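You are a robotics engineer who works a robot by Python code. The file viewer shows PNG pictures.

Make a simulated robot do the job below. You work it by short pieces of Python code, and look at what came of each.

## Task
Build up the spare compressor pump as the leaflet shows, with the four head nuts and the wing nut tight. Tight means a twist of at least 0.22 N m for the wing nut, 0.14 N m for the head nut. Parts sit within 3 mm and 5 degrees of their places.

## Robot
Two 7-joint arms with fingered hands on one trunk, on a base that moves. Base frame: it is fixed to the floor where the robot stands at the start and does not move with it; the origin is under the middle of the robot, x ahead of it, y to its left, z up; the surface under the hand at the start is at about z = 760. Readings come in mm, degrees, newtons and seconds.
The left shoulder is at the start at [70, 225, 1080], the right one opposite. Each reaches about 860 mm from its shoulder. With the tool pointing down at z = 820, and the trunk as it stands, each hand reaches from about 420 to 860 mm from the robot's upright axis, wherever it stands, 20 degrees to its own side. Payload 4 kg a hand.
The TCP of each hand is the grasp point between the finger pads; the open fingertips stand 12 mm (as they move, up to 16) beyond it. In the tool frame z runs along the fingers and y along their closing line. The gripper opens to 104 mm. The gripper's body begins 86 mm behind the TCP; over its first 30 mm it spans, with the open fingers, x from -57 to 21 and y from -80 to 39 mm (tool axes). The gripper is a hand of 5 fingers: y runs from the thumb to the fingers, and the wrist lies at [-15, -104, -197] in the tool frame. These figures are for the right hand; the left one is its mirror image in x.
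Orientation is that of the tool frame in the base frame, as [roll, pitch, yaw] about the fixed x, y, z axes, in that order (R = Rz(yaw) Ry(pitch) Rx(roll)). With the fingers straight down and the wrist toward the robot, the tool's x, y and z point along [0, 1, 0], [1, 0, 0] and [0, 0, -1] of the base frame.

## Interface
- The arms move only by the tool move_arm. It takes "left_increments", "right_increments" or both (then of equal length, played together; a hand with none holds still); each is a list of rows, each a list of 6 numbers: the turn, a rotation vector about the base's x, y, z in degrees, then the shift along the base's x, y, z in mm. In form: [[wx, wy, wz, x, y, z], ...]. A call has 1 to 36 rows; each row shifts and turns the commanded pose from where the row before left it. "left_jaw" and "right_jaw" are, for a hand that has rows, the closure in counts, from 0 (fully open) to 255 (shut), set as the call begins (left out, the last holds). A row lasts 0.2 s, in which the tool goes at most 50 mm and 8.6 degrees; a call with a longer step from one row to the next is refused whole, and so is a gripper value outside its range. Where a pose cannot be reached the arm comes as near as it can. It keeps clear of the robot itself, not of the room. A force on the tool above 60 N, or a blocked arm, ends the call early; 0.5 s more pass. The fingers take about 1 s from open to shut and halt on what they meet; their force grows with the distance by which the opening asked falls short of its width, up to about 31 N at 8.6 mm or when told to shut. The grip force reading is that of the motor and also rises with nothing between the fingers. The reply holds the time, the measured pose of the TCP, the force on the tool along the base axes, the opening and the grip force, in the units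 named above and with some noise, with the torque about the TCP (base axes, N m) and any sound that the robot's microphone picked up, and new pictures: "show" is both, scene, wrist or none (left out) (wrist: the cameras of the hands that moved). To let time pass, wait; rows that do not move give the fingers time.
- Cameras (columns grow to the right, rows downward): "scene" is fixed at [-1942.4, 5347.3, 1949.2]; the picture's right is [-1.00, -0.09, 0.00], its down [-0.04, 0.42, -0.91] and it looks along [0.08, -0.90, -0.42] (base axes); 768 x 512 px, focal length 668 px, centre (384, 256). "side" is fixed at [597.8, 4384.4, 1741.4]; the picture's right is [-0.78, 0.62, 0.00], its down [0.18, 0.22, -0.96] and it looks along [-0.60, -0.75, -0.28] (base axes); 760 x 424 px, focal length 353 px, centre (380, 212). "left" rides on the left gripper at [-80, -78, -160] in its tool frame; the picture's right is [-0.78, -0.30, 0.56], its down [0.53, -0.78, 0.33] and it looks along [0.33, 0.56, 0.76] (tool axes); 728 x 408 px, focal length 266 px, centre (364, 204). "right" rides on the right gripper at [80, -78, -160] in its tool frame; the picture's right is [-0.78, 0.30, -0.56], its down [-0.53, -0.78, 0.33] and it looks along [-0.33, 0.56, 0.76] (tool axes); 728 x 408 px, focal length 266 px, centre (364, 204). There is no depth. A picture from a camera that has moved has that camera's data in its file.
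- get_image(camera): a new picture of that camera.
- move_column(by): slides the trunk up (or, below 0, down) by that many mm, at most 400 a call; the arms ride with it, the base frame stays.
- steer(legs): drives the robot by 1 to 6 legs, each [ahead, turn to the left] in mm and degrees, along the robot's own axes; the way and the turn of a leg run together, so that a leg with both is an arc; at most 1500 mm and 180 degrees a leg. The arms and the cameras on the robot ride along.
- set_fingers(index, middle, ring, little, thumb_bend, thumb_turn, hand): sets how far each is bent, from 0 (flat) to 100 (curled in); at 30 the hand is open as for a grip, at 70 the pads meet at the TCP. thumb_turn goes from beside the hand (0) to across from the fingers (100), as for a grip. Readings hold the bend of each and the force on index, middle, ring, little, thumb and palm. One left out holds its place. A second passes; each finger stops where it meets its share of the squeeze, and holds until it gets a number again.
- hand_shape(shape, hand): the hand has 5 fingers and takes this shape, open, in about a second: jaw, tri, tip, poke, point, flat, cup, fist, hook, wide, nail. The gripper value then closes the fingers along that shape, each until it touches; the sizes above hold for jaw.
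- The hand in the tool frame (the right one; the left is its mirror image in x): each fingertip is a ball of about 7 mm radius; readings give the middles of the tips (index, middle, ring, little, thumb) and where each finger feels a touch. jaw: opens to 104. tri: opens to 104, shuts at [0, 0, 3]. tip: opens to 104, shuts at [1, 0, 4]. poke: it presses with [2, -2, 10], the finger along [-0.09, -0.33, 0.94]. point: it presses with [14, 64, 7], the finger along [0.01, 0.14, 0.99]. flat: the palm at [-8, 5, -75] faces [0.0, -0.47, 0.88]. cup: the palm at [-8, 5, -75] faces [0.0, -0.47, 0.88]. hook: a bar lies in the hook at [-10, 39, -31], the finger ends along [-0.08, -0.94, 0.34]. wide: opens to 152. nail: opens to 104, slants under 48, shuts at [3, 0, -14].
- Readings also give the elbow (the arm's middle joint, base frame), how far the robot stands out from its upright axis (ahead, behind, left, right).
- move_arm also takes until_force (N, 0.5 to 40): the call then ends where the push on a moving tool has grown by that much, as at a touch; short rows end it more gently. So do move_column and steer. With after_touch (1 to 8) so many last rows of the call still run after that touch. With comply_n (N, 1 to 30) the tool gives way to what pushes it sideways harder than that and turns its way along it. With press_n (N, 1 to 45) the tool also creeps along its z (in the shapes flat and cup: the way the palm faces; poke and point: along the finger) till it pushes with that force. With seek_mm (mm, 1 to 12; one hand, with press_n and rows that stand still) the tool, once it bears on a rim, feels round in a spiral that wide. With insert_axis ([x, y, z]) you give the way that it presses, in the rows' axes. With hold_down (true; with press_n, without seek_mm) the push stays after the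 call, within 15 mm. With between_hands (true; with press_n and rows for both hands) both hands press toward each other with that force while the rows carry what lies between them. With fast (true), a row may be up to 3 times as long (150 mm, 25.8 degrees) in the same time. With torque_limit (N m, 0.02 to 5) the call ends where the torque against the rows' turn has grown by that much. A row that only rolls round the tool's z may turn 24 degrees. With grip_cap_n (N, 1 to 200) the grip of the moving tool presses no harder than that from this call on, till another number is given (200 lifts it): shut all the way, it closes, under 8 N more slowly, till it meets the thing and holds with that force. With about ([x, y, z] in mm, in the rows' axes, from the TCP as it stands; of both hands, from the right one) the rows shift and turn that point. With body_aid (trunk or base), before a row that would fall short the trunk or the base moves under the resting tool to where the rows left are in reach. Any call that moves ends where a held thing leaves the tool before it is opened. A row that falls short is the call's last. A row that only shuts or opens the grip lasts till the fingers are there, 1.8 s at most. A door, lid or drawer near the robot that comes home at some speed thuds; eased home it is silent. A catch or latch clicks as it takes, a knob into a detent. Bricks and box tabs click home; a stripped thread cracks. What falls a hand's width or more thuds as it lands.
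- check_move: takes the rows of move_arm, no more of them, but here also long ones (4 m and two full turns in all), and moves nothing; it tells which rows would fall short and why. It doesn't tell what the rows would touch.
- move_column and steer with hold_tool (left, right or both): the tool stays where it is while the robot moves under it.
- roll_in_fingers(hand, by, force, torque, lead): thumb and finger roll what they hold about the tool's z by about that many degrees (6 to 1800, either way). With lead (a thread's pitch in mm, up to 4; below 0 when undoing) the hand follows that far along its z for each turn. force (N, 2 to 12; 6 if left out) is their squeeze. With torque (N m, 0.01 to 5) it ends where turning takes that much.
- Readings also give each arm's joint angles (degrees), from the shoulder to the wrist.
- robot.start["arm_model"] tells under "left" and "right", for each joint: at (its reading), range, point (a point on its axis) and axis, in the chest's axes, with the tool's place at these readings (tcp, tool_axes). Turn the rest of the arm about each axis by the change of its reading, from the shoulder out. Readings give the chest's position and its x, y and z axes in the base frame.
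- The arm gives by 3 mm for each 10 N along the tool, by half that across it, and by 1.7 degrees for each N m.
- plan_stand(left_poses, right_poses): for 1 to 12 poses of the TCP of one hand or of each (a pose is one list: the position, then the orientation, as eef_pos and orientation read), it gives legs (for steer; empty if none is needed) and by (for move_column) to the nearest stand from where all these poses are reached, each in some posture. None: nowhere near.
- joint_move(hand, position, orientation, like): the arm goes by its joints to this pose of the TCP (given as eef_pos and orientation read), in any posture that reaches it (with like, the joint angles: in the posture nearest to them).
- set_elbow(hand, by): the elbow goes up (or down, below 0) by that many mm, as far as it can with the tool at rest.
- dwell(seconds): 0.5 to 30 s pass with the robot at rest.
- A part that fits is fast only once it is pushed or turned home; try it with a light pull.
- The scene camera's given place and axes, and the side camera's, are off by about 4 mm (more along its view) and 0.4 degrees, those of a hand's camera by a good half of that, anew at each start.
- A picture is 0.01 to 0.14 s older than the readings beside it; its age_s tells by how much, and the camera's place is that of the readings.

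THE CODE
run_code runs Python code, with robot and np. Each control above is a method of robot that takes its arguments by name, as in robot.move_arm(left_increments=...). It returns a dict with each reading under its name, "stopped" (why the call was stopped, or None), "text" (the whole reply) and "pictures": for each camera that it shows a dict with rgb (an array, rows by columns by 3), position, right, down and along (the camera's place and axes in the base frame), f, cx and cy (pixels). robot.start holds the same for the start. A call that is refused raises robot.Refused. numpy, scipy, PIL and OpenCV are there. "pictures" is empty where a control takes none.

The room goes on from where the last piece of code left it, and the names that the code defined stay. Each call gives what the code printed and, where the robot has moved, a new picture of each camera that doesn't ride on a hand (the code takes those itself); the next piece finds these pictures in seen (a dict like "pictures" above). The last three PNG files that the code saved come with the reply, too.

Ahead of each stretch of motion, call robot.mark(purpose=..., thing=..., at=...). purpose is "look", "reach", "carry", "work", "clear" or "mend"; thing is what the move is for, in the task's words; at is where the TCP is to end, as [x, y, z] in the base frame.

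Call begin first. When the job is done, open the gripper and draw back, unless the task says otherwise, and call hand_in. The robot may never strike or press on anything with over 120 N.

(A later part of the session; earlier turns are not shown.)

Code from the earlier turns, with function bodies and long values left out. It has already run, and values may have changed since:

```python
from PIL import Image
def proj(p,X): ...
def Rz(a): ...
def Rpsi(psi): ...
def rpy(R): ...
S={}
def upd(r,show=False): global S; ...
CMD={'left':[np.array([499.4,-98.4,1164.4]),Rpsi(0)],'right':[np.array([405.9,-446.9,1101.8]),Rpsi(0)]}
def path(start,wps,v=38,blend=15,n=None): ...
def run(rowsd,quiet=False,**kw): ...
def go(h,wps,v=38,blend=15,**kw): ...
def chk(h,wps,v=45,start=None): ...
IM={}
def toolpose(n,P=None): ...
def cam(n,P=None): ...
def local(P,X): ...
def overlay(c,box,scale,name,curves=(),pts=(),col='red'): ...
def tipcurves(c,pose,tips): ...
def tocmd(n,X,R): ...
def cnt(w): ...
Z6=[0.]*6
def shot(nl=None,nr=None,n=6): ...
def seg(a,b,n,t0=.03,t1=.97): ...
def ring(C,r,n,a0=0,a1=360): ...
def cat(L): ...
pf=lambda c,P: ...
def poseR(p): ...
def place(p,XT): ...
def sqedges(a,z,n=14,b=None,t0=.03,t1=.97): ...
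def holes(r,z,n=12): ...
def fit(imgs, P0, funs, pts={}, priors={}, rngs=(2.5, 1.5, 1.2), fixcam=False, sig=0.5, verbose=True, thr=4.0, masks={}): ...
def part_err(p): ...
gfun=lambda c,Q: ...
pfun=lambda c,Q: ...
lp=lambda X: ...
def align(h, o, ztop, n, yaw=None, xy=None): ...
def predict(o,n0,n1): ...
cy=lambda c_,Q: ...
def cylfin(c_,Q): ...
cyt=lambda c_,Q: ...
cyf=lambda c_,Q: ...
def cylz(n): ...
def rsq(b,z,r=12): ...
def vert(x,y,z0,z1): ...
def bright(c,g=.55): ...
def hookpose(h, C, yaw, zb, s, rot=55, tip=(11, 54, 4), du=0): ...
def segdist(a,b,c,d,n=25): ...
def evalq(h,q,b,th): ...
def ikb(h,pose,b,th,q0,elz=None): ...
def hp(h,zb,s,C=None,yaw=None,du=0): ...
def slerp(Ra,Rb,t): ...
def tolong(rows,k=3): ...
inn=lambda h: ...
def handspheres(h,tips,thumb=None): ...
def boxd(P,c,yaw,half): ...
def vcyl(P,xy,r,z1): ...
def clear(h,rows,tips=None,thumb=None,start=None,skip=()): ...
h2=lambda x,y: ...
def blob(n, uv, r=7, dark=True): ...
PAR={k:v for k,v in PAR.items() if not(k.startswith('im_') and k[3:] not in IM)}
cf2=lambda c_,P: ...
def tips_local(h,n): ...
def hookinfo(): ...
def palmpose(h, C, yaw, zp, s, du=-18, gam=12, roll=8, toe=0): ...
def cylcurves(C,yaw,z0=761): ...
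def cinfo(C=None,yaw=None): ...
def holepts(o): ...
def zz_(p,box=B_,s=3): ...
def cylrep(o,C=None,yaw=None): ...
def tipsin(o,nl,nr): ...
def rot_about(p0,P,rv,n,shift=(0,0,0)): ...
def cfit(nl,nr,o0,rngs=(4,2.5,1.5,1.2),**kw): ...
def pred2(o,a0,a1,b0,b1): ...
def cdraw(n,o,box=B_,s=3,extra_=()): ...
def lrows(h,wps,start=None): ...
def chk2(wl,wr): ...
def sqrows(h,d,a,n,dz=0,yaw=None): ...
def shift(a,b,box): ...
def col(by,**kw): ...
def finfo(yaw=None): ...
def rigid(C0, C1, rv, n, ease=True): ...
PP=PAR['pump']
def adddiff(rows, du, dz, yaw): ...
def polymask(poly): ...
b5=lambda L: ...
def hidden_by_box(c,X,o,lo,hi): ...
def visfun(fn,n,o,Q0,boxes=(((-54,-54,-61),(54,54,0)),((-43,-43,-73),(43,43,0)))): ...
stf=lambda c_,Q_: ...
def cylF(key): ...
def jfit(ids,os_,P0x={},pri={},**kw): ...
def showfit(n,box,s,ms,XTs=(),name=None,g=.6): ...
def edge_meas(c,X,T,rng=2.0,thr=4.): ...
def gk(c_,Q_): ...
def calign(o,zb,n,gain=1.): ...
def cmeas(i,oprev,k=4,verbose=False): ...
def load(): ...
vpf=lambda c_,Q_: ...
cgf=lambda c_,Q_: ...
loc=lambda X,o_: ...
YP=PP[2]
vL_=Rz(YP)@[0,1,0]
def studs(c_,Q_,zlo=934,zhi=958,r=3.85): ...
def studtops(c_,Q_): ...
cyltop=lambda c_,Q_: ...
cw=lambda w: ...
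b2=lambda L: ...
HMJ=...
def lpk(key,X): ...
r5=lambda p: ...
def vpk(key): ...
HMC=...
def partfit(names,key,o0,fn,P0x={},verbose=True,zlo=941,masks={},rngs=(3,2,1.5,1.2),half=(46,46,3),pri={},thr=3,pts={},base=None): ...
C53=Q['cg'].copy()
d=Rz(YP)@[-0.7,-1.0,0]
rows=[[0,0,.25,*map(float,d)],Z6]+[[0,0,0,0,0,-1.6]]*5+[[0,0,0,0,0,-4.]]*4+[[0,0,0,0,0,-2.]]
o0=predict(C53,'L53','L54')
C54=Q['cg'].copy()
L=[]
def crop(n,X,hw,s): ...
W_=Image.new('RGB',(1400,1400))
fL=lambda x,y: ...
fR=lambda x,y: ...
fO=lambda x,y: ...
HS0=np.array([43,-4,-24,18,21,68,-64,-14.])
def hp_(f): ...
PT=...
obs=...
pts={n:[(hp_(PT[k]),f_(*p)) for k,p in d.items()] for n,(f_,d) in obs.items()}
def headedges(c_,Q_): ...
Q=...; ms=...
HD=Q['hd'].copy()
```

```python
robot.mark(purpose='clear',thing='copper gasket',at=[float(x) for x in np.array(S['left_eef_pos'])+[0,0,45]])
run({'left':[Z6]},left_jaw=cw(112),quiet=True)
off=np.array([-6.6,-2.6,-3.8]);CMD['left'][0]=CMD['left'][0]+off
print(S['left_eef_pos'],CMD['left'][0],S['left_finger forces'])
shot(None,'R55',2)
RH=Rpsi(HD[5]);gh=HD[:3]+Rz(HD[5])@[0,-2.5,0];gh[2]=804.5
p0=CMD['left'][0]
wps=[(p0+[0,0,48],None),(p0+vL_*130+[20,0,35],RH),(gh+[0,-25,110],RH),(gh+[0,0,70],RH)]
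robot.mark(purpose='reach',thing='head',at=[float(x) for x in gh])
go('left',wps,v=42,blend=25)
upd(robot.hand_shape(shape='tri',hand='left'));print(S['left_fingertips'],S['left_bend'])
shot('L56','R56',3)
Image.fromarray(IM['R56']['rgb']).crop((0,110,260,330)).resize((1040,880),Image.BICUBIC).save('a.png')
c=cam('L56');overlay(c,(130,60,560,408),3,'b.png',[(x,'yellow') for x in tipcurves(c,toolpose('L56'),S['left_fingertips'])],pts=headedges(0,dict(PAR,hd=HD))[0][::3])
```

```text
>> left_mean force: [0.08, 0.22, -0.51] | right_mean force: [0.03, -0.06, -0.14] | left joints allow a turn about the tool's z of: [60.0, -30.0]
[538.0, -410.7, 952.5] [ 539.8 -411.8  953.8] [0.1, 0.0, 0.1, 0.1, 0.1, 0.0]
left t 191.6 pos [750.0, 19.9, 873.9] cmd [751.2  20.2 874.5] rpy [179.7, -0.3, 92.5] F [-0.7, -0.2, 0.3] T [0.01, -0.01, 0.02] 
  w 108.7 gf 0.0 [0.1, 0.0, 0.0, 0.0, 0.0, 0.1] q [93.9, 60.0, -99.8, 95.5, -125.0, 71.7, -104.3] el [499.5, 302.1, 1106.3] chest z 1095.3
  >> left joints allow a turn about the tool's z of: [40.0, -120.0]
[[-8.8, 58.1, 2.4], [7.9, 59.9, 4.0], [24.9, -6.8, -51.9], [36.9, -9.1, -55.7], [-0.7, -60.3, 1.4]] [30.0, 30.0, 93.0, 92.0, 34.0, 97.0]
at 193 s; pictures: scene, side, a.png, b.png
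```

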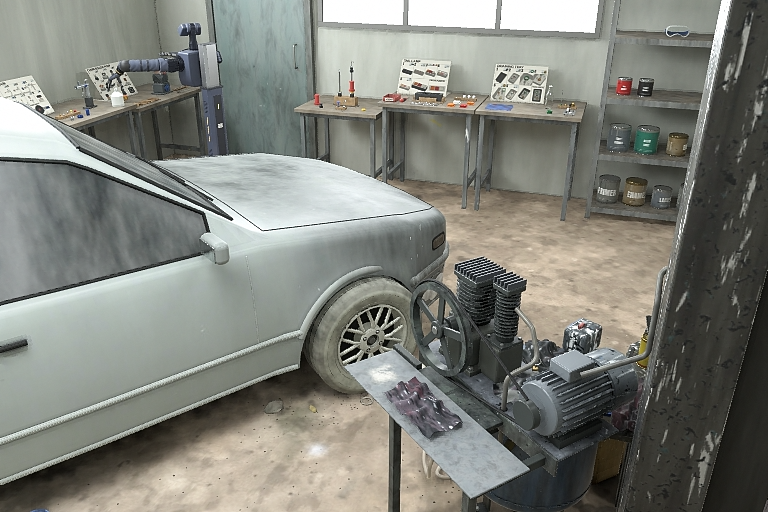

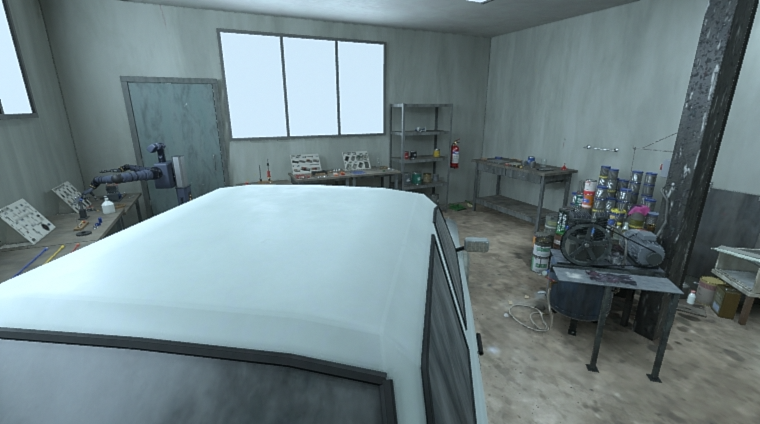

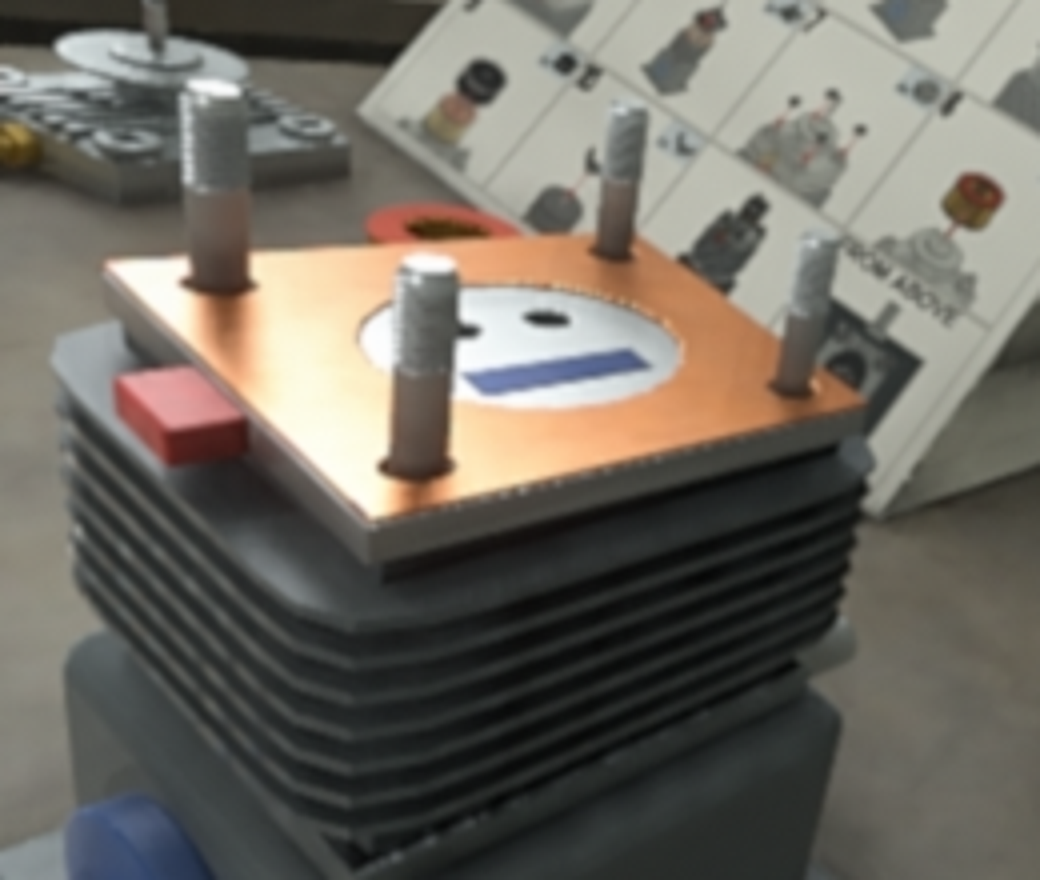

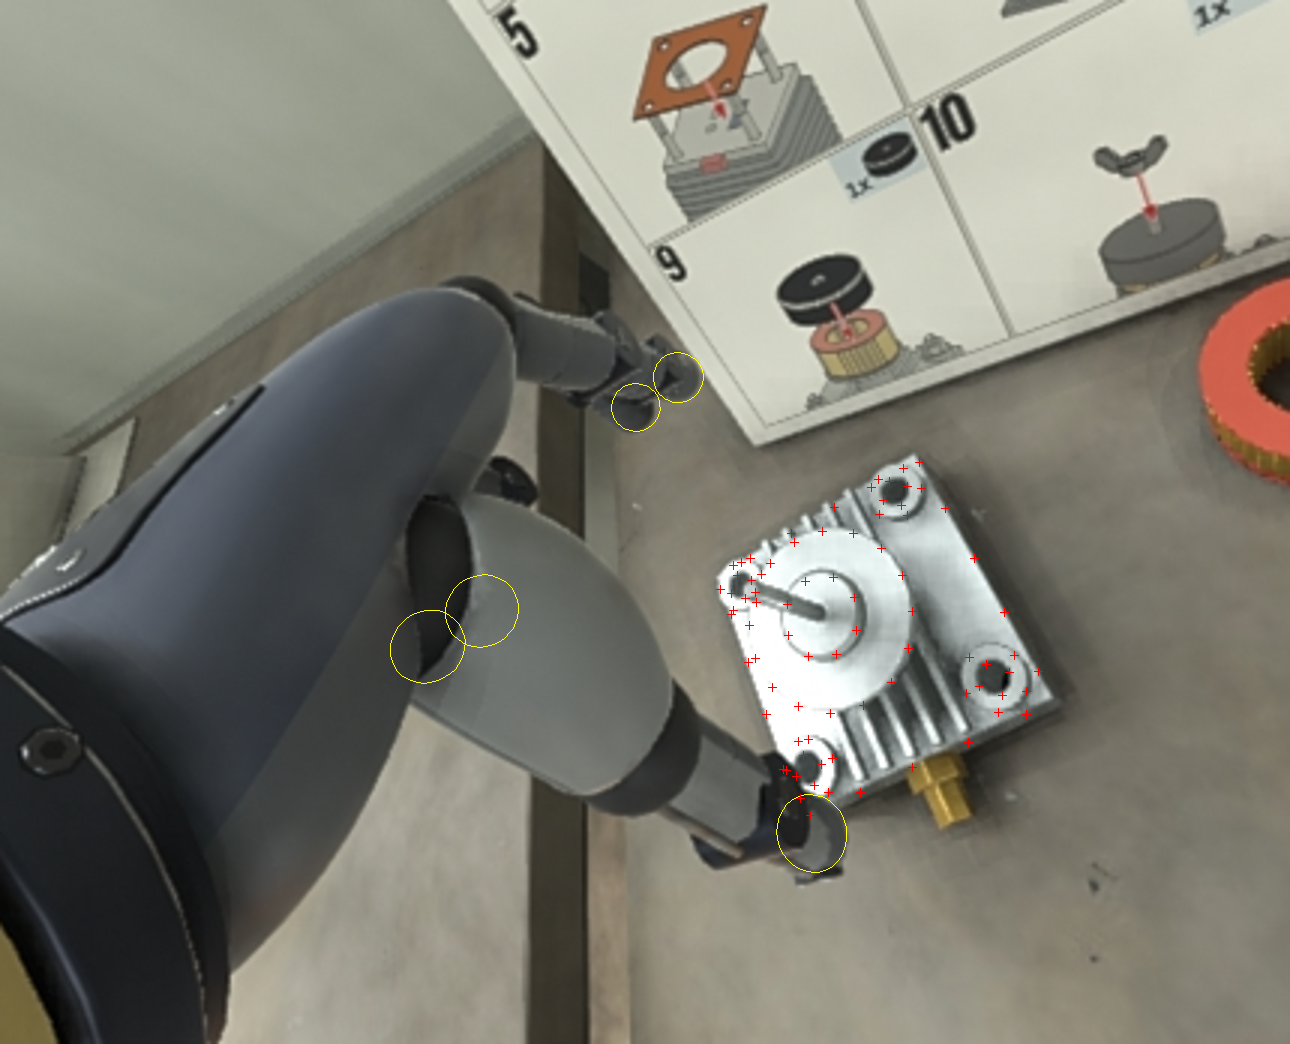

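```python
Q,ms=fit(['L56'],{'hd':HD},{'L56':[headedges]},rngs=(2.5,1.5,1.2),masks={'L56':HMJ},priors={'hd':(HD,np.array([.8,.8,.6,.02,.02,.3]))})
H56=Q['hd'].copy();gh=H56[:3]+Rz(H56[5])@[0,0.5,0];gh[2]=H56[2]+17.0
tg=tocmd('L56',gh,Rpsi(H56[5]));print(tg[0])
rows=path(CMD['left'],[(tg[0]+[0,0,30],tg[1]),(tg[0]+[0,0,10],tg[1])],22,5)
run({'left':rows+[[0,0,0,0,0,-4.],[0,0,0,0,0,-4.],[0,0,0,0,0,-2.]]},left_jaw=cnt(76))
print(S['left_fingertips'])
if max(S['left_finger forces'])<1:
    run({'left':[Z6]*2},left_jaw=255,grip_cap_n=28)
    print(S['left_fingertips'])
shot('L57',None,3)
Q,ms=fit(['L57'],{'hd':H56},{'L57':[headedges]},rngs=(3,2,1.5,1.2),fixcam=True,masks={'L57':HMJ},priors={'hd':(H56,np.array([3,3,1,.3,.3,2]))});H57=Q['hd'].copy()
showfit('L57',(280,130,500,380),4,ms,[headedges(0,Q)],g=1)
```

```text
hd [751.4, 22.71, 787.27, 0.0, -0.0, 2.54] +- [0.71, 0.63, 0.52, 0.02, 0.02, 0.14]
im_L56 [-0.5, 0.04, -0.3, -0.03, 0.02, -0.0] +- [0.72, 0.63, 0.54, 0.11, 0.11, 0.11]
med res px 0.18
[752.2  24.1 804.4]
left t 194.6 pos [752.6, 24.9, 803.2] cmd [752.2  24.1 804.4] rpy [179.6, 0.1, 92.5] F [-0.7, -0.2, -0.2] T [-0.03, 0.02, 0.04] 
  w 75.5 gf 0.0 [0.0, 0.1, 0.0, 0.0, 0.0, 0.0] q [86.4, 59.2, -101.7, 93.1, -130.8, 64.5, -99.5] el [497.9, 297.1, 1078.6] chest z 1095.3
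  >> left joints allow a turn about the tool's z of: [40.0, -120.0]
[[-9.7, 44.5, 4.4], [8.9, 45.3, 4.4], [25.3, -6.6, -55.0], [37.4, -8.8, -62.7], [0.4, -45.1, 2.9]]
left t 197.4 pos [752.2, 24.9, 802.9] cmd [752.2  24.1 804.4] rpy [179.9, 0.1, 92.6] F [-0.2, 0.4, -1.5] T [-0.01, 0.04, -0.02] 
  w 36.9 gf 19.4 [22.2, 11.1, 0.0, 0.0, 21.1, 0.0] q [86.4, 59.2, -101.7, 93.1, -130.8, 64.5, -99.6] el [497.9, 297.1, 1078.6] chest z 1096.0
  >> left_mean force: [0.1, -0.09, 0.0] | left_touch: [[-9.6, 30.4, -0.2], [7.9, 24.2, -1.8], -, -, [-1.4, -24.5, -3.4]] | right_mean force: [-0.07, 0.11, -0.09] | left joints allow a turn about the tool's z of: [40.0, -120.0]
[[-8.9, 28.3, 4.5], [10.3, 19.2, 2.4], [24.4, -4.8, -65.2], [37.2, -6.5, -69.4], [0.0, -26.3, 1.7]]
hd [752.66, 23.69, 786.55, 0.33, -0.76, 4.03] +- [0.25, 0.16, 0.55, 0.35, 0.38, 0.23]
med res px 0.23
at 197 s; pictures: scene, side, L57.png
```

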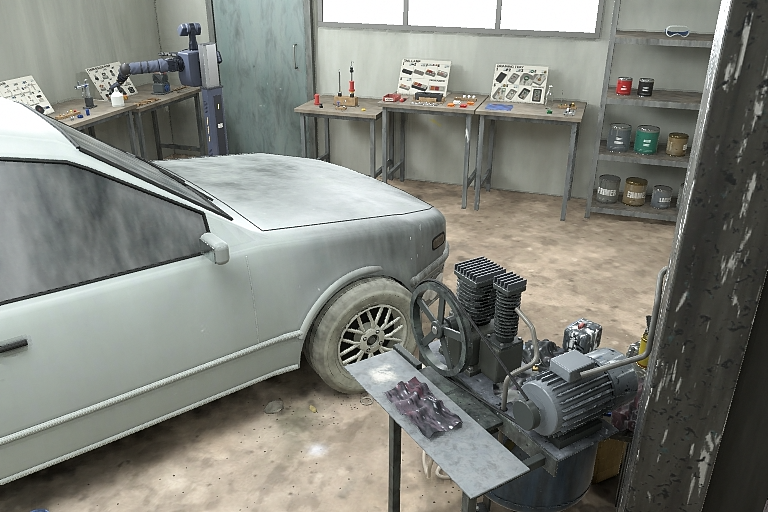

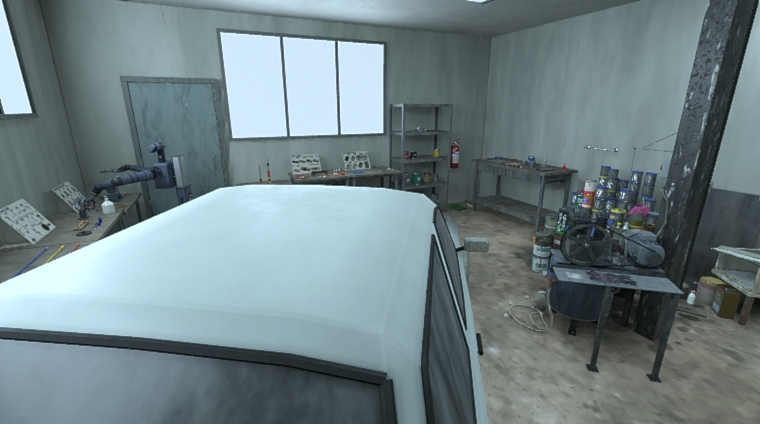

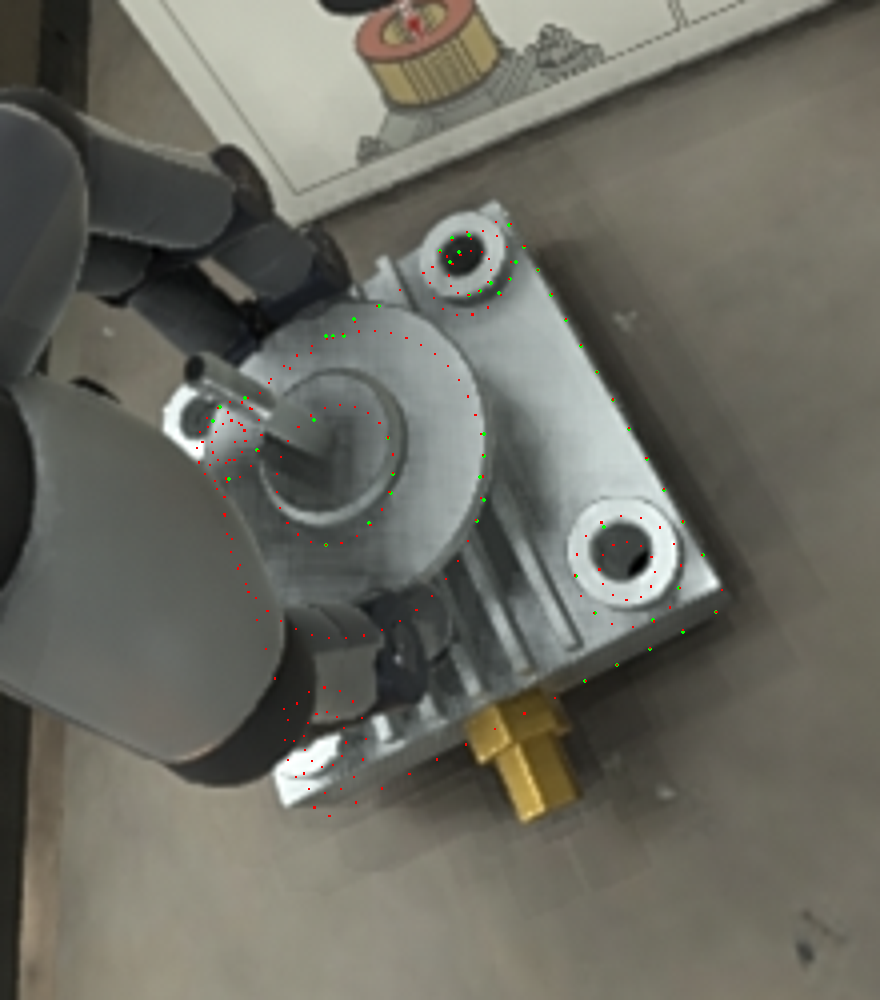

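```python
f4=lambda x,y:(280+x/4,130+y/4)
pts={'L57':[(hp_(PT[k]),f4(*p)) for k,p in dict(FR=(462,255),NR=(621,550),FL=(198,420),cNR=(722,585),cFR=(500,203),cNL=(285,805),top=(197,368)).items()]}
HMT=polymask([f4(x,y) for x,y in [(-900,1500),(-900,80),(0,80),(240,135),(350,240),(360,300),(230,365),(150,400),(220,480),(290,595),(430,575),(460,650),(430,710),(290,760),(250,800),(100,1500)]])
Q,ms=fit(['L57'],{'hd':H56},{'L57':[headedges]},pts=pts,rngs=(2,1.5,1.2),fixcam=True,masks={'L57':HMT});H57=Q['hd'].copy()
showfit('L57',(280,130,500,380),4,ms,[headedges(0,Q)],g=1)
p_,R_=toolpose('L57');print('disc centre in tool',(H57[:3]+poseR(H57)@[0,0,19.7]-p_)@R_)
```

```text
hd [755.31, 22.59, 793.17, 6.92, -0.87, 4.21] +- [0.12, 0.1, 0.24, 0.19, 0.18, 0.1]
med res px 0.26
disc centre in tool [-4.   2.5 -9.2]
at 197 s; pictures: L57.png
```

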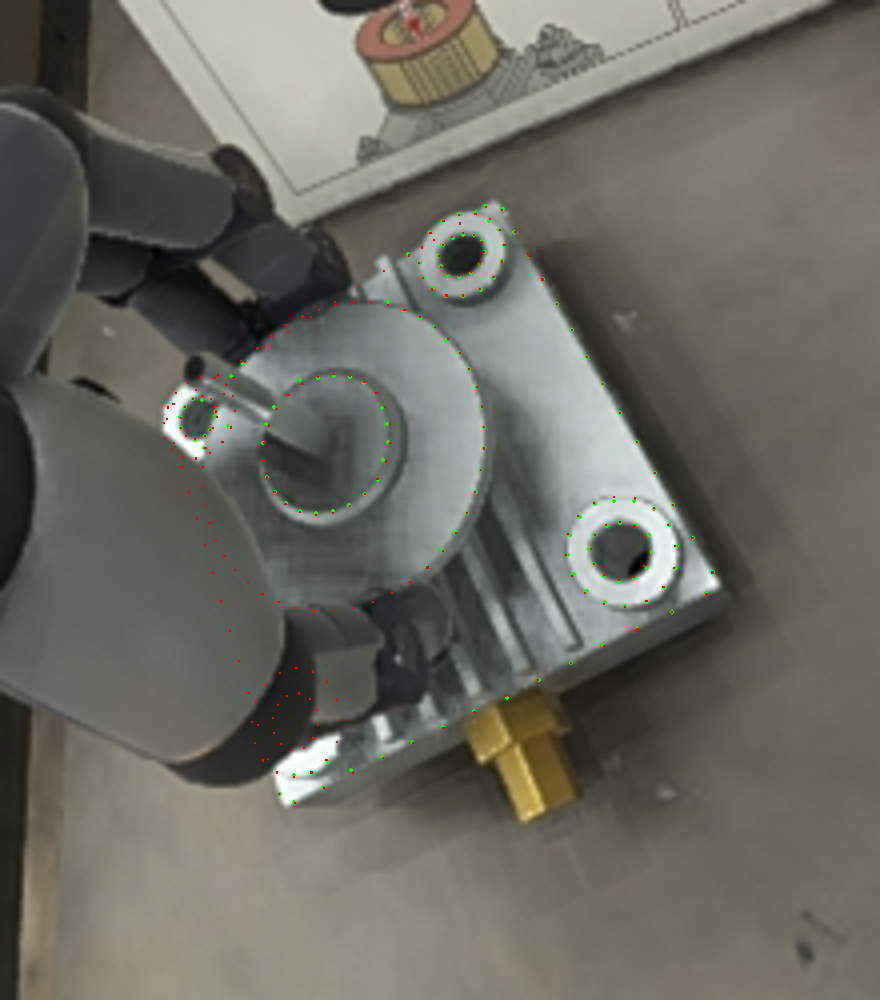

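```python
tg=align('left',H57,H57[2]+27,'L57',yaw=H57[5]-2,xy=H57[:2])
robot.mark(purpose='carry',thing='head',at=[float(PP[0]),float(PP[1]),976.])
run({'left':[[0,0,0,0,0,5.]]+path([CMD['left'][0]+[0,0,5],CMD['left'][1]],[tg],14)+[Z6]*2})
print(S['left_fingertips'])
shot('L58',None,3)
o0=predict(H57,'L57','L58');print(o0)
Q,ms=fit(['L58'],{'hd':o0},{'L58':[headedges]},rngs=(4,3,2,1.5,1.2),fixcam=True,masks={'L58':HMT});H58=Q['hd'].copy()
showfit('L58',(280,130,500,380),4,ms,[headedges(0,Q)],g=1)
```

```text
left t 199.7 pos [752.1, 27.1, 831.4] cmd [752.5  25.4 831.2] rpy [-179.1, 6.8, 90.8] F [-0.4, 0.4, -4.0] T [0.02, 0.03, 0.01] 
  w 35.1 gf 28.1 [27.1, 15.7, 0.0, 0.1, 30.1, 0.0] q [87.6, 63.7, -98.9, 94.8, -125.5, 59.7, -103.5] el [484.6, 321.9, 1083.6] chest z 1096.0
  >> left_mean force: [0.21, -0.02, -5.22] | left_touch: [[-8.9, 30.3, -1.5], [7.4, 23.0, -0.8], -, -, [0.0, -24.8, -4.2]] | right_mean force: [0.04, -0.1, 0.18] | left joints allow a turn about the tool's z of: [40.0, -120.0]
[[-7.6, 28.5, 2.8], [10.3, 19.2, 2.4], [25.6, -4.2, -65.9], [37.5, -6.0, -71.3], [0.0, -26.3, 1.7]]
[755.2  23.  821.7   0.1  -0.1   2.4]
hd [755.7, 23.47, 821.67, 0.52, -0.17, 2.91] +- [0.12, 0.08, 0.27, 0.21, 0.2, 0.11]
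med res px 0.27
at 200 s; pictures: scene, side, L58.png
```

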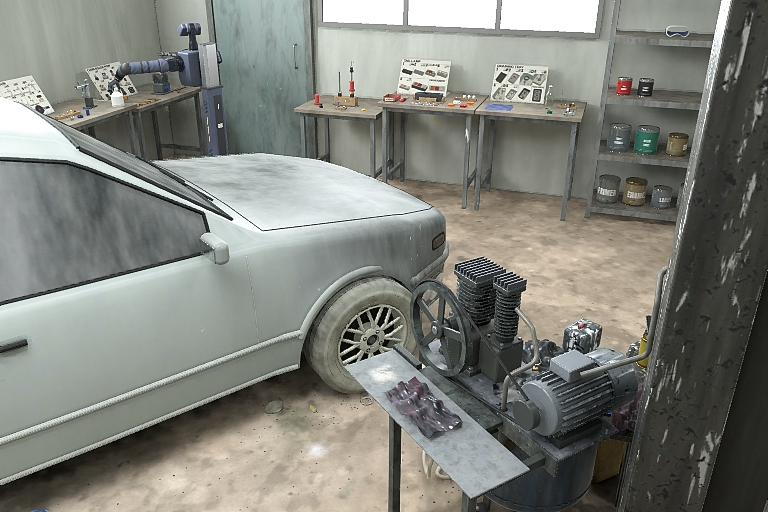

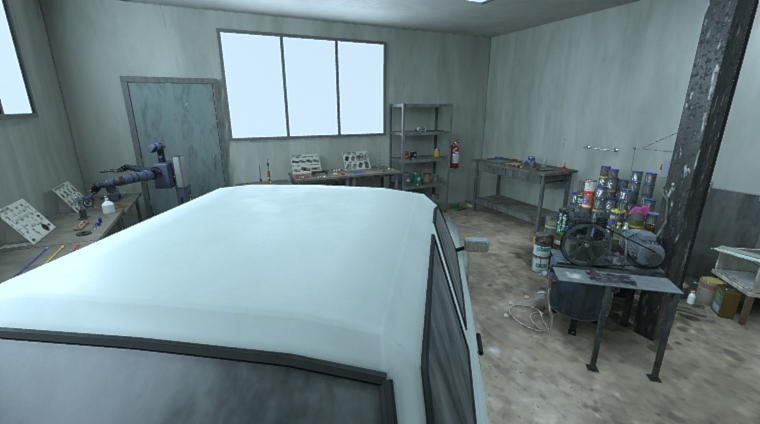

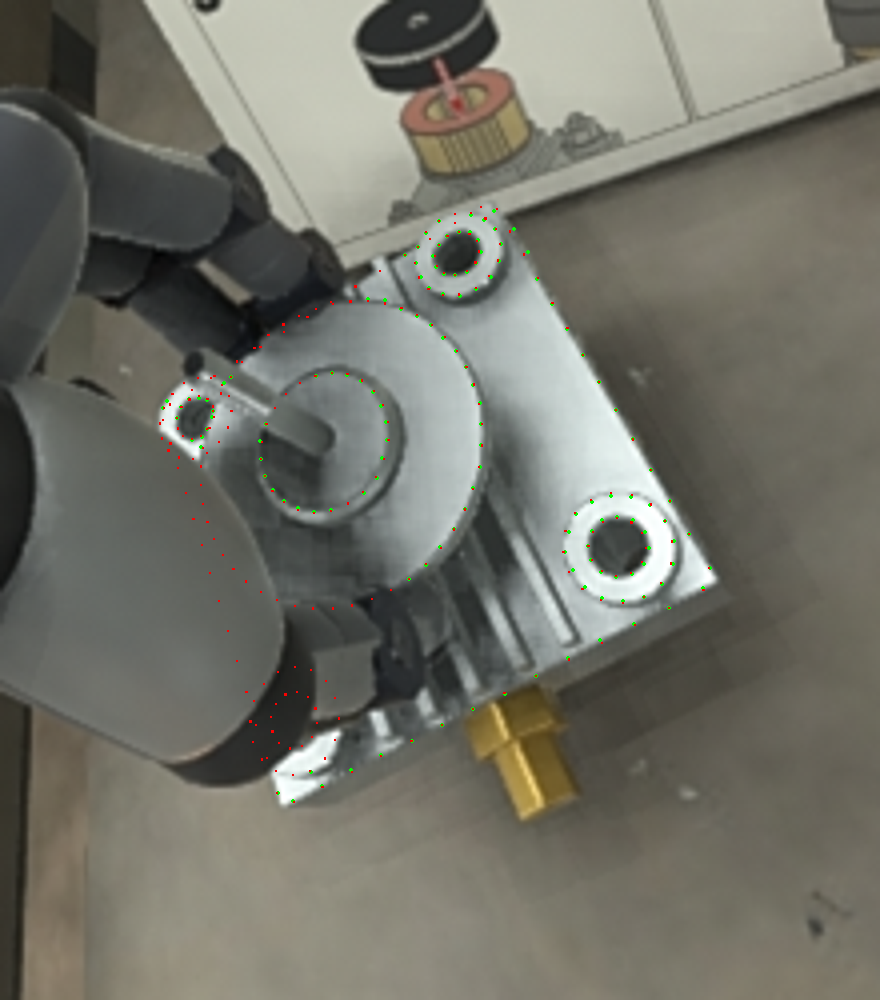

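```python
hov=align('left',H58,1021,'L58');print(hov[0],rpy(hov[1]))
p0=CMD['left'][0]
wps=[(p0+[-15,-15,50],None),(hov[0]+vL_*160+[15,0,-3],hov[1]),hov]
chk('left',wps)
run({'left':path(CMD['left'],wps,40,25)+[Z6]*2})
shot('L59','R59',4)
o0=predict(H58,'L58','L59')
def headR(c_,Q_):
    s=Q_['hs'];r_=Q_['hr'];a=s[0];zb=Q_['hb'][0]
    return place(Q_['hd'],cat([seg((-a,a,s[1]),(-a,-a,s[1]),14),seg((-a,-a,s[1]),(a,-a,s[1]),14),seg((-a,a,zb),(-a,-a,zb),14),seg((-a,-a,zb),(a,-a,zb),14),seg((-a,-a,zb),(-a,-a,s[1]),6),seg((a,-a,zb),(a,-a,s[1]),6),seg((-a,a,zb),(-a,a,s[1]),6)]+[ring([sx*33,sy*33,0],r_[1],14) for sx,sy in((-1,-1),(1,-1))]))
PAR['hb']=np.array([-25.5]);PAR['vp']=np.array([544.7,-410.3,938.1,0,0,-13.65])
CU=np.array([544.75,-410.2,939.5,0,0,-13.6]);PAR['cu']=CU
cub=lambda c_,Q_:place(Q_['cu'],sqedges(44,0))
Q,ms=partfit(['L59','R59'],'hd',o0,{'L59':headedges,'R59':headR},P0x={'hb':[-25.5]},masks={'L59':HMT},rngs=(4,3,2,1.5,1.2),half=(46,46,27),base=cub,zlo=942);H59=Q['hd'].copy();print('pred',o0);part_err(H59)
showfit('L59',(280,130,500,380),4,ms,[headedges(0,Q),cub(0,Q)],g=1)
showfit('R59',(0,20,280,290),4,ms,[headR(0,Q),cub(0,Q),studtops(0,Q)],g=.9)
```

```text
[ 542.6 -407.5 1030.5] [-178.3    7.8   74.2]
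every row is in reach
left fingertips at the last pose, as now bent (base frame): [[568.0, -423.0, 1027.0], [563.0, -403.0, 1026.0], [549.0, -374.0, 1092.0], [551.0, -362.0, 1096.0], [518.0, -400.0, 1028.0]]
left t 203.4 pos [542.6, -406.4, 1030.0] cmd [ 542.6 -407.5 1030.5] rpy [-178.6, 7.2, 74.2] F [0.6, -0.1, -5.5] T [0.03, 0.05, -0.01] 
  w 34.5 gf 27.8 [28.3, 24.1, 0.0, 0.1, 30.0, 0.1] q [105.7, -1.9, -90.0, 61.5, -109.5, 83.2, -99.2] el [459.7, -30.9, 1185.6] chest z 1094.8
  >> left_mean force: [-0.19, -0.21, -5.06] | left_touch: [[-9.2, 28.9, -2.3], [8.1, 21.8, 1.4], -, -, [-0.1, -24.0, -4.0]] | right_mean force: [-0.24, 0.2, 0.23] | left joints allow a turn about the tool's z of: [60.0, -30.0]
hd [545.79, -410.8, 1019.87, -0.23, 0.31, -13.81] +- [0.19, 0.25, 0.23, 0.17, 0.18, 0.1]
hb [-26.13] +- [0.14]
im_L59 [-0.03, -0.06, -0.76, -0.2, -0.05, 0.24] +- [0.21, 0.26, 0.35, 0.17, 0.12, 0.13]
im_R59 [0.08, -0.74, -0.49, -0.02, -0.04, -0.18] +- [0.27, 0.2, 0.35, 0.08, 0.09, 0.06]
med res px 0.34
pred [ 546.  -410.4 1020.2    0.2    0.3  -13.7]
part vs stud tops (u,v,z) [0.96, -0.24, 42.75] tilt [-0.3, 0.25] yaw -0.21
at 203 s; pictures: scene, side, L59.png, R59.png
```

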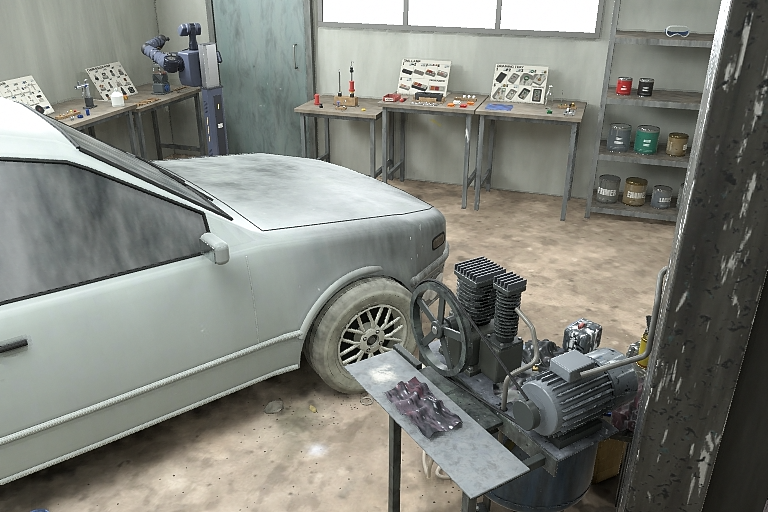

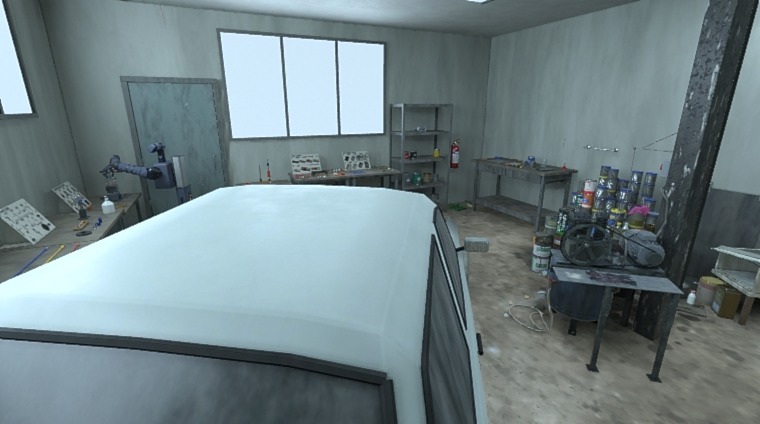

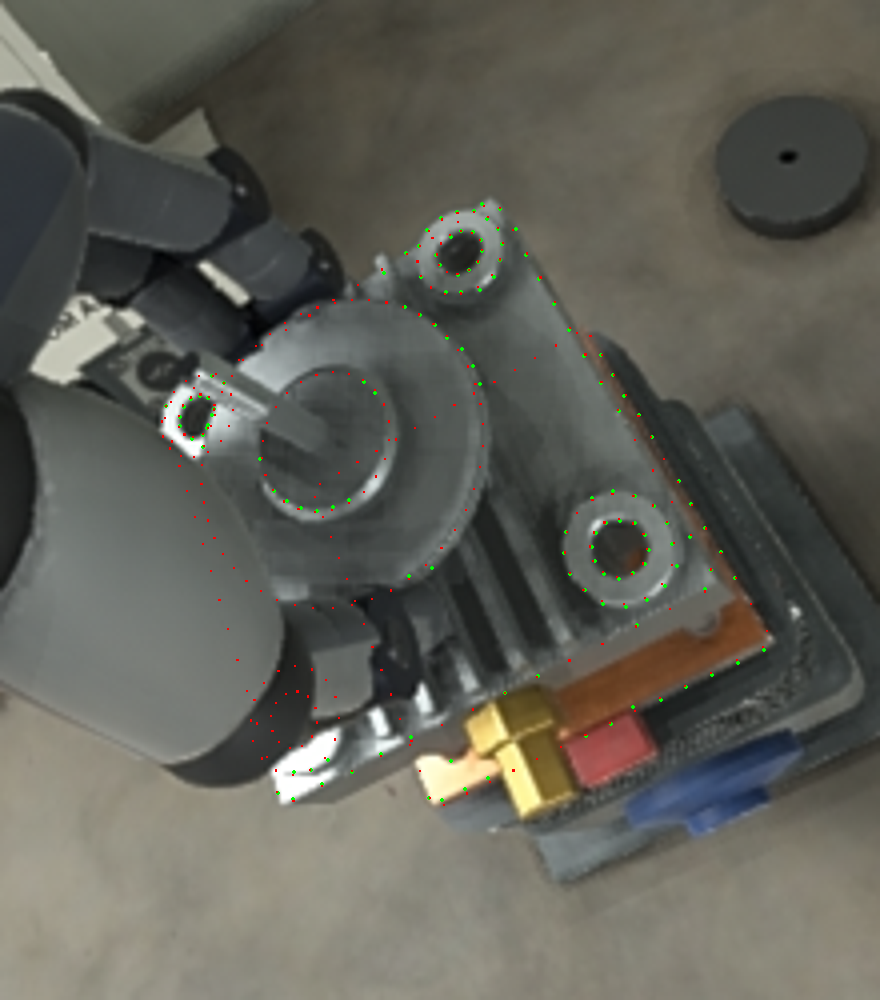

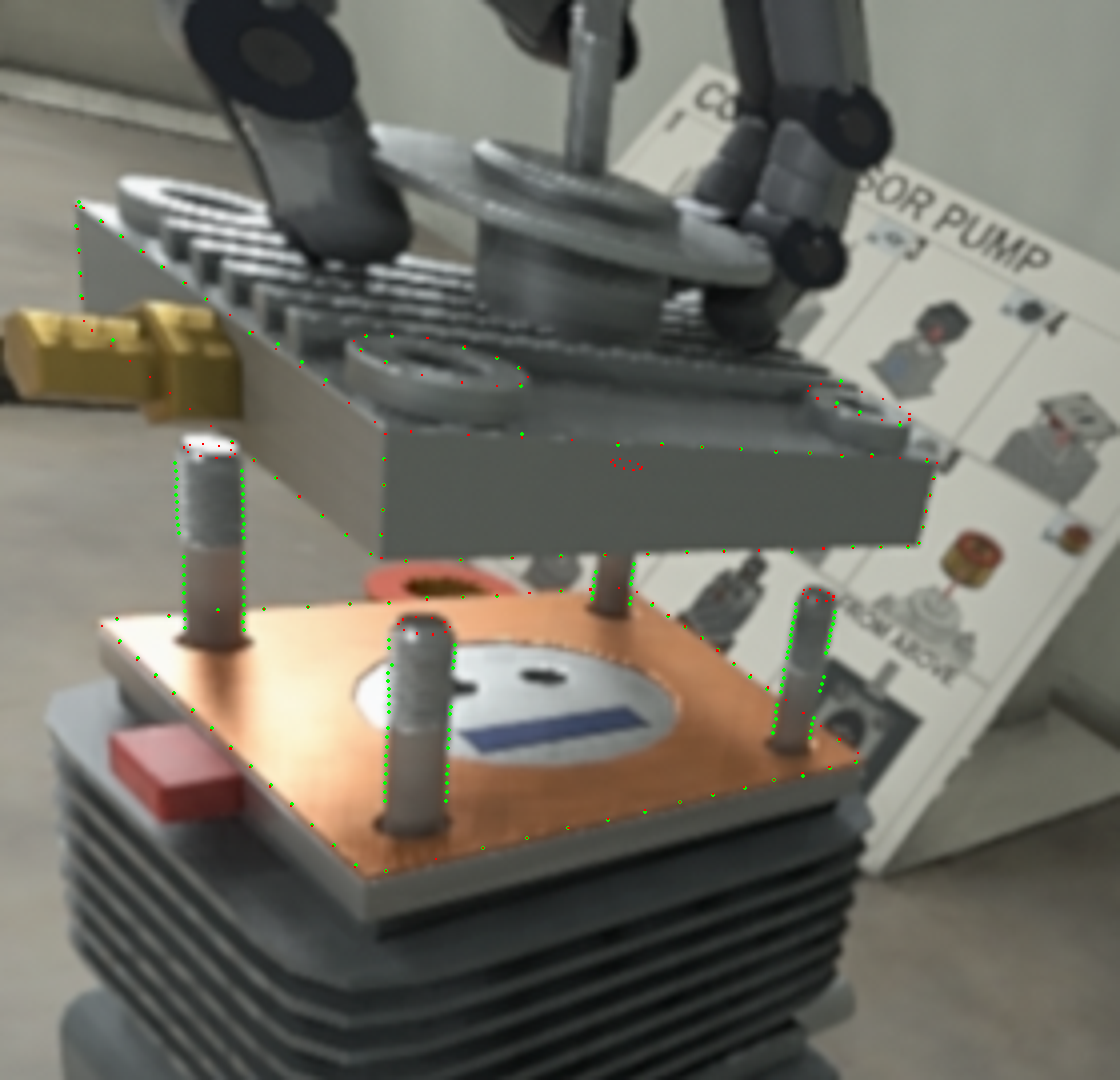

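```python
PAR['hb']=Q['hb'].copy()
tg=align('left',H59,1007,'L59');tg=(np.r_[CMD['left'][0][:2]+.75*(tg[0][:2]-CMD['left'][0][:2]),tg[0][2]],tg[1])
run({'left':path(CMD['left'],[tg],8)+[Z6]*2})
shot('L60','R60',4)
o0=predict(H59,'L59','L60')
Q,ms=partfit(['L60','R60'],'hd',o0,{'L60':headedges,'R60':headR},masks={'L60':HMT},rngs=(3,2,1.5,1.2),half=(46,46,27),base=cub,zlo=942);H60=Q['hd'].copy();print('pred',o0);part_err(H60)
showfit('R60',(0,50,280,290),4,ms,[headR(0,Q),cub(0,Q),studtops(0,Q)],g=.9)
```

```text
left t 204.7 pos [542.1, -407.7, 1015.5] cmd [ 541.9 -407.2 1017.7] rpy [-179.0, 7.0, 74.3] F [0.1, 0.1, -5.3] T [0.02, 0.05, -0.01] 
  w 34.5 gf 27.7 [28.5, 24.0, 0.0, 0.1, 30.1, 0.1] q [104.7, -1.9, -91.0, 62.6, -110.6, 82.5, -97.8] el [460.2, -34.3, 1179.8] chest z 1094.8
  >> left_mean force: [0.02, 0.08, -5.38] | left_touch: [[-9.3, 29.8, -2.3], [7.8, 22.3, 0.8], -, -, [-0.4, -24.2, -4.2]] | right_mean force: [-0.18, 0.03, 0.2] | left joints allow a turn about the tool's z of: [60.0, -30.0]
hd [545.1, -411.89, 1006.1, -0.2, 0.34, -13.67] +- [0.21, 0.29, 0.28, 0.19, 0.16, 0.11]
im_L60 [0.09, 0.27, -0.98, -0.08, -0.07, 0.56] +- [0.24, 0.29, 0.37, 0.14, 0.12, 0.15]
im_R60 [1.42, 0.65, 0.63, -0.07, 0.02, 0.09] +- [0.32, 0.23, 0.42, 0.1, 0.1, 0.08]
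med res px 0.31
pred [ 545.1 -412.  1006.6    0.    -0.1  -14. ]
part vs stud tops (u,v,z) [0.55, -1.46, 28.98] tilt [-0.27, 0.29] yaw -0.07
at 205 s; pictures: scene, side, R60.png
```

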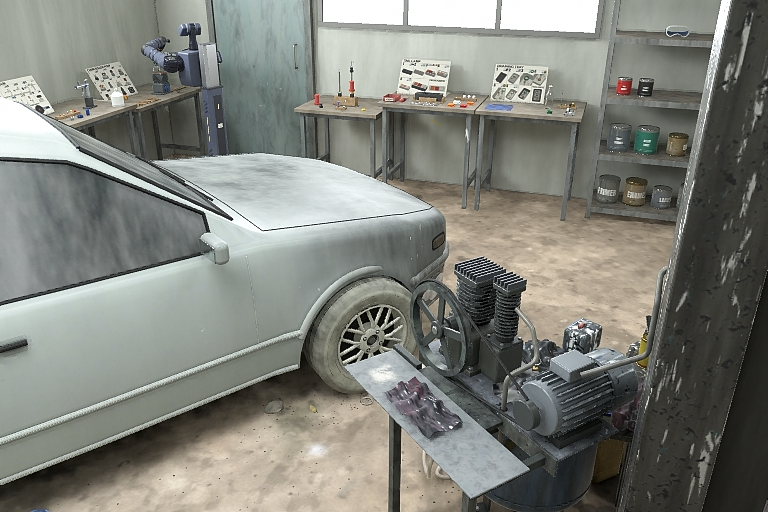

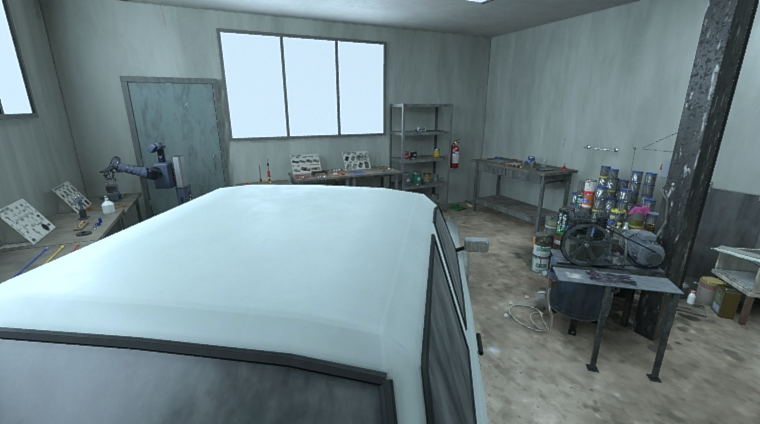

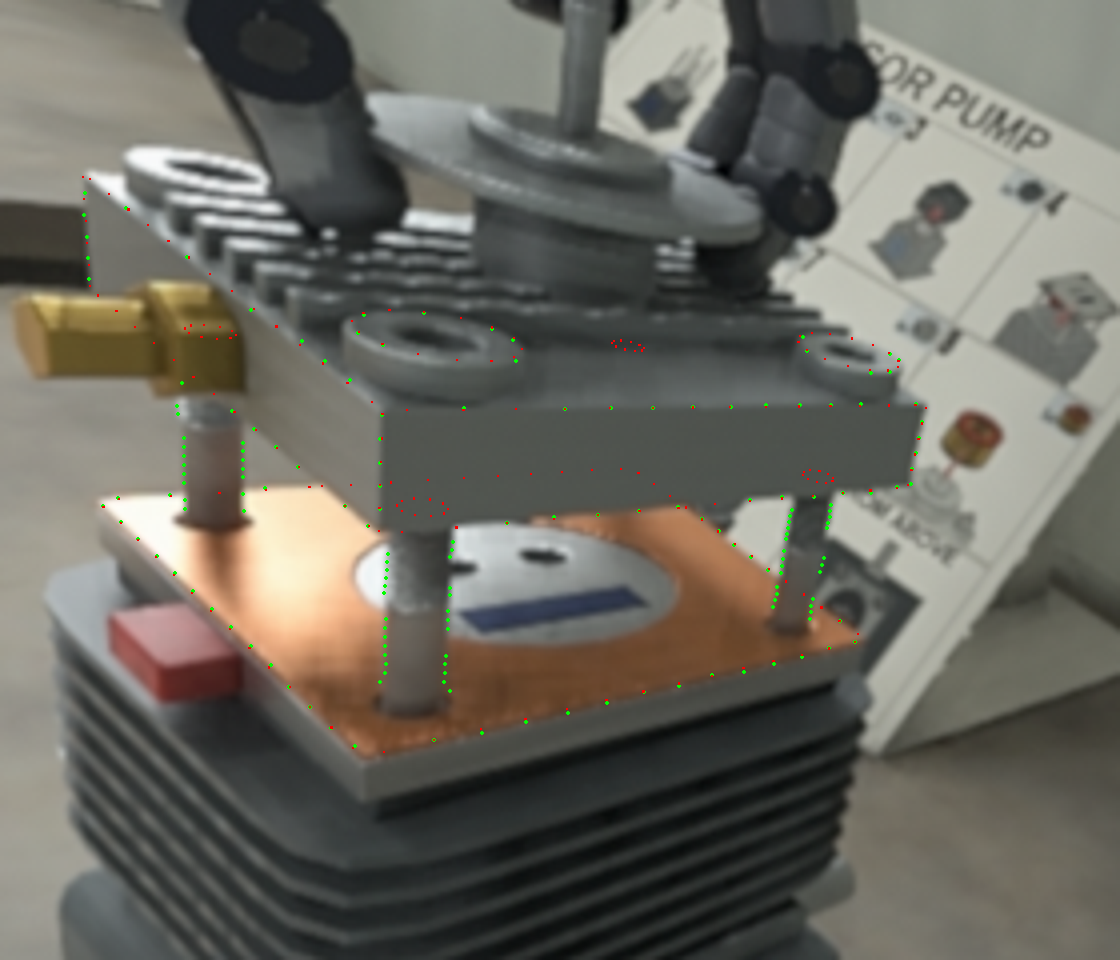

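```python
d=Rz(YP)@[-0.3,1.4,0]
rows=[[0,0,0,*map(float,d)],Z6]+[[0,0,0,0,0,-1.5]]*4+[[0,0,0,0,0,-4.5]]*7+[[0,0,0,0,0,-1.5]]*5
pre=[x.copy() for x in CMD['left']]
r=run({'left':rows},until_force=6)
shot('L61','R61',3)
o0=predict(H60,'L60','L61');print('pred',o0)
Q,ms=partfit(['L61','R61'],'hd',o0,{'L61':headedges,'R61':headR},masks={'L61':HMT},rngs=(3,2,1.5,1.2),half=(46,46,27),base=cub,zlo=942);H61=Q['hd'].copy();part_err(H61)
showfit('R61',(0,50,280,290),4,ms,[headR(0,Q),cub(0,Q),studtops(0,Q)],g=.9)
```

```text
STOPPED: stopped in row 18 (left hand): the force on the tool changed by as much as was asked; the commanded pose now lies on the row's line, as far along as the tool got
left t 209.0 pos [541.6, -406.4, 975.4] cmd [ 541.6 -406.4  975.4] rpy [-179.1, 6.9, 74.3] F [-0.8, 0.3, -3.4] T [0.08, 0.0, 0.0] 
  w 34.7 gf 27.8 [29.9, 26.9, 0.2, 0.0, 33.8, 0.1] q [101.5, -0.9, -93.5, 65.7, -113.0, 80.1, -94.5] el [471.6, -28.1, 1161.0] chest z 1094.7
  >> left_touch: [[-9.5, 30.3, -1.9], [7.9, 20.0, 2.6], -, -, [0.5, -23.8, -4.7]] | left joints allow a turn about the tool's z of: [60.0, -40.0] | stopped in row 18 (left hand): the force on the tool changed by as much as was asked; the commanded pose now lies on the row's line, as far along as the tool got
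pred [ 544.1 -410.2  967.5    0.     0.3  -14.2]
hd [544.01, -411.27, 966.53, 0.77, -1.15, -13.55] +- [0.18, 0.16, 0.61, 0.23, 0.42, 0.11]
im_L61 [-0.15, -0.66, -0.04, -0.06, 0.28, 0.01] +- [0.24, 0.13, 0.57, 0.13, 0.4, 0.09]
im_R61 [0.21, -0.27, 0.04, 0.06, -0.33, -0.14] +- [0.43, 0.33, 0.57, 0.13, 0.42, 0.1]
med res px 0.27
part vs stud tops (u,v,z) [-0.65, -1.11, -10.59] tilt [1.02, -0.94] yaw 0.05
at 209 s; pictures: scene, side, R61.png
```

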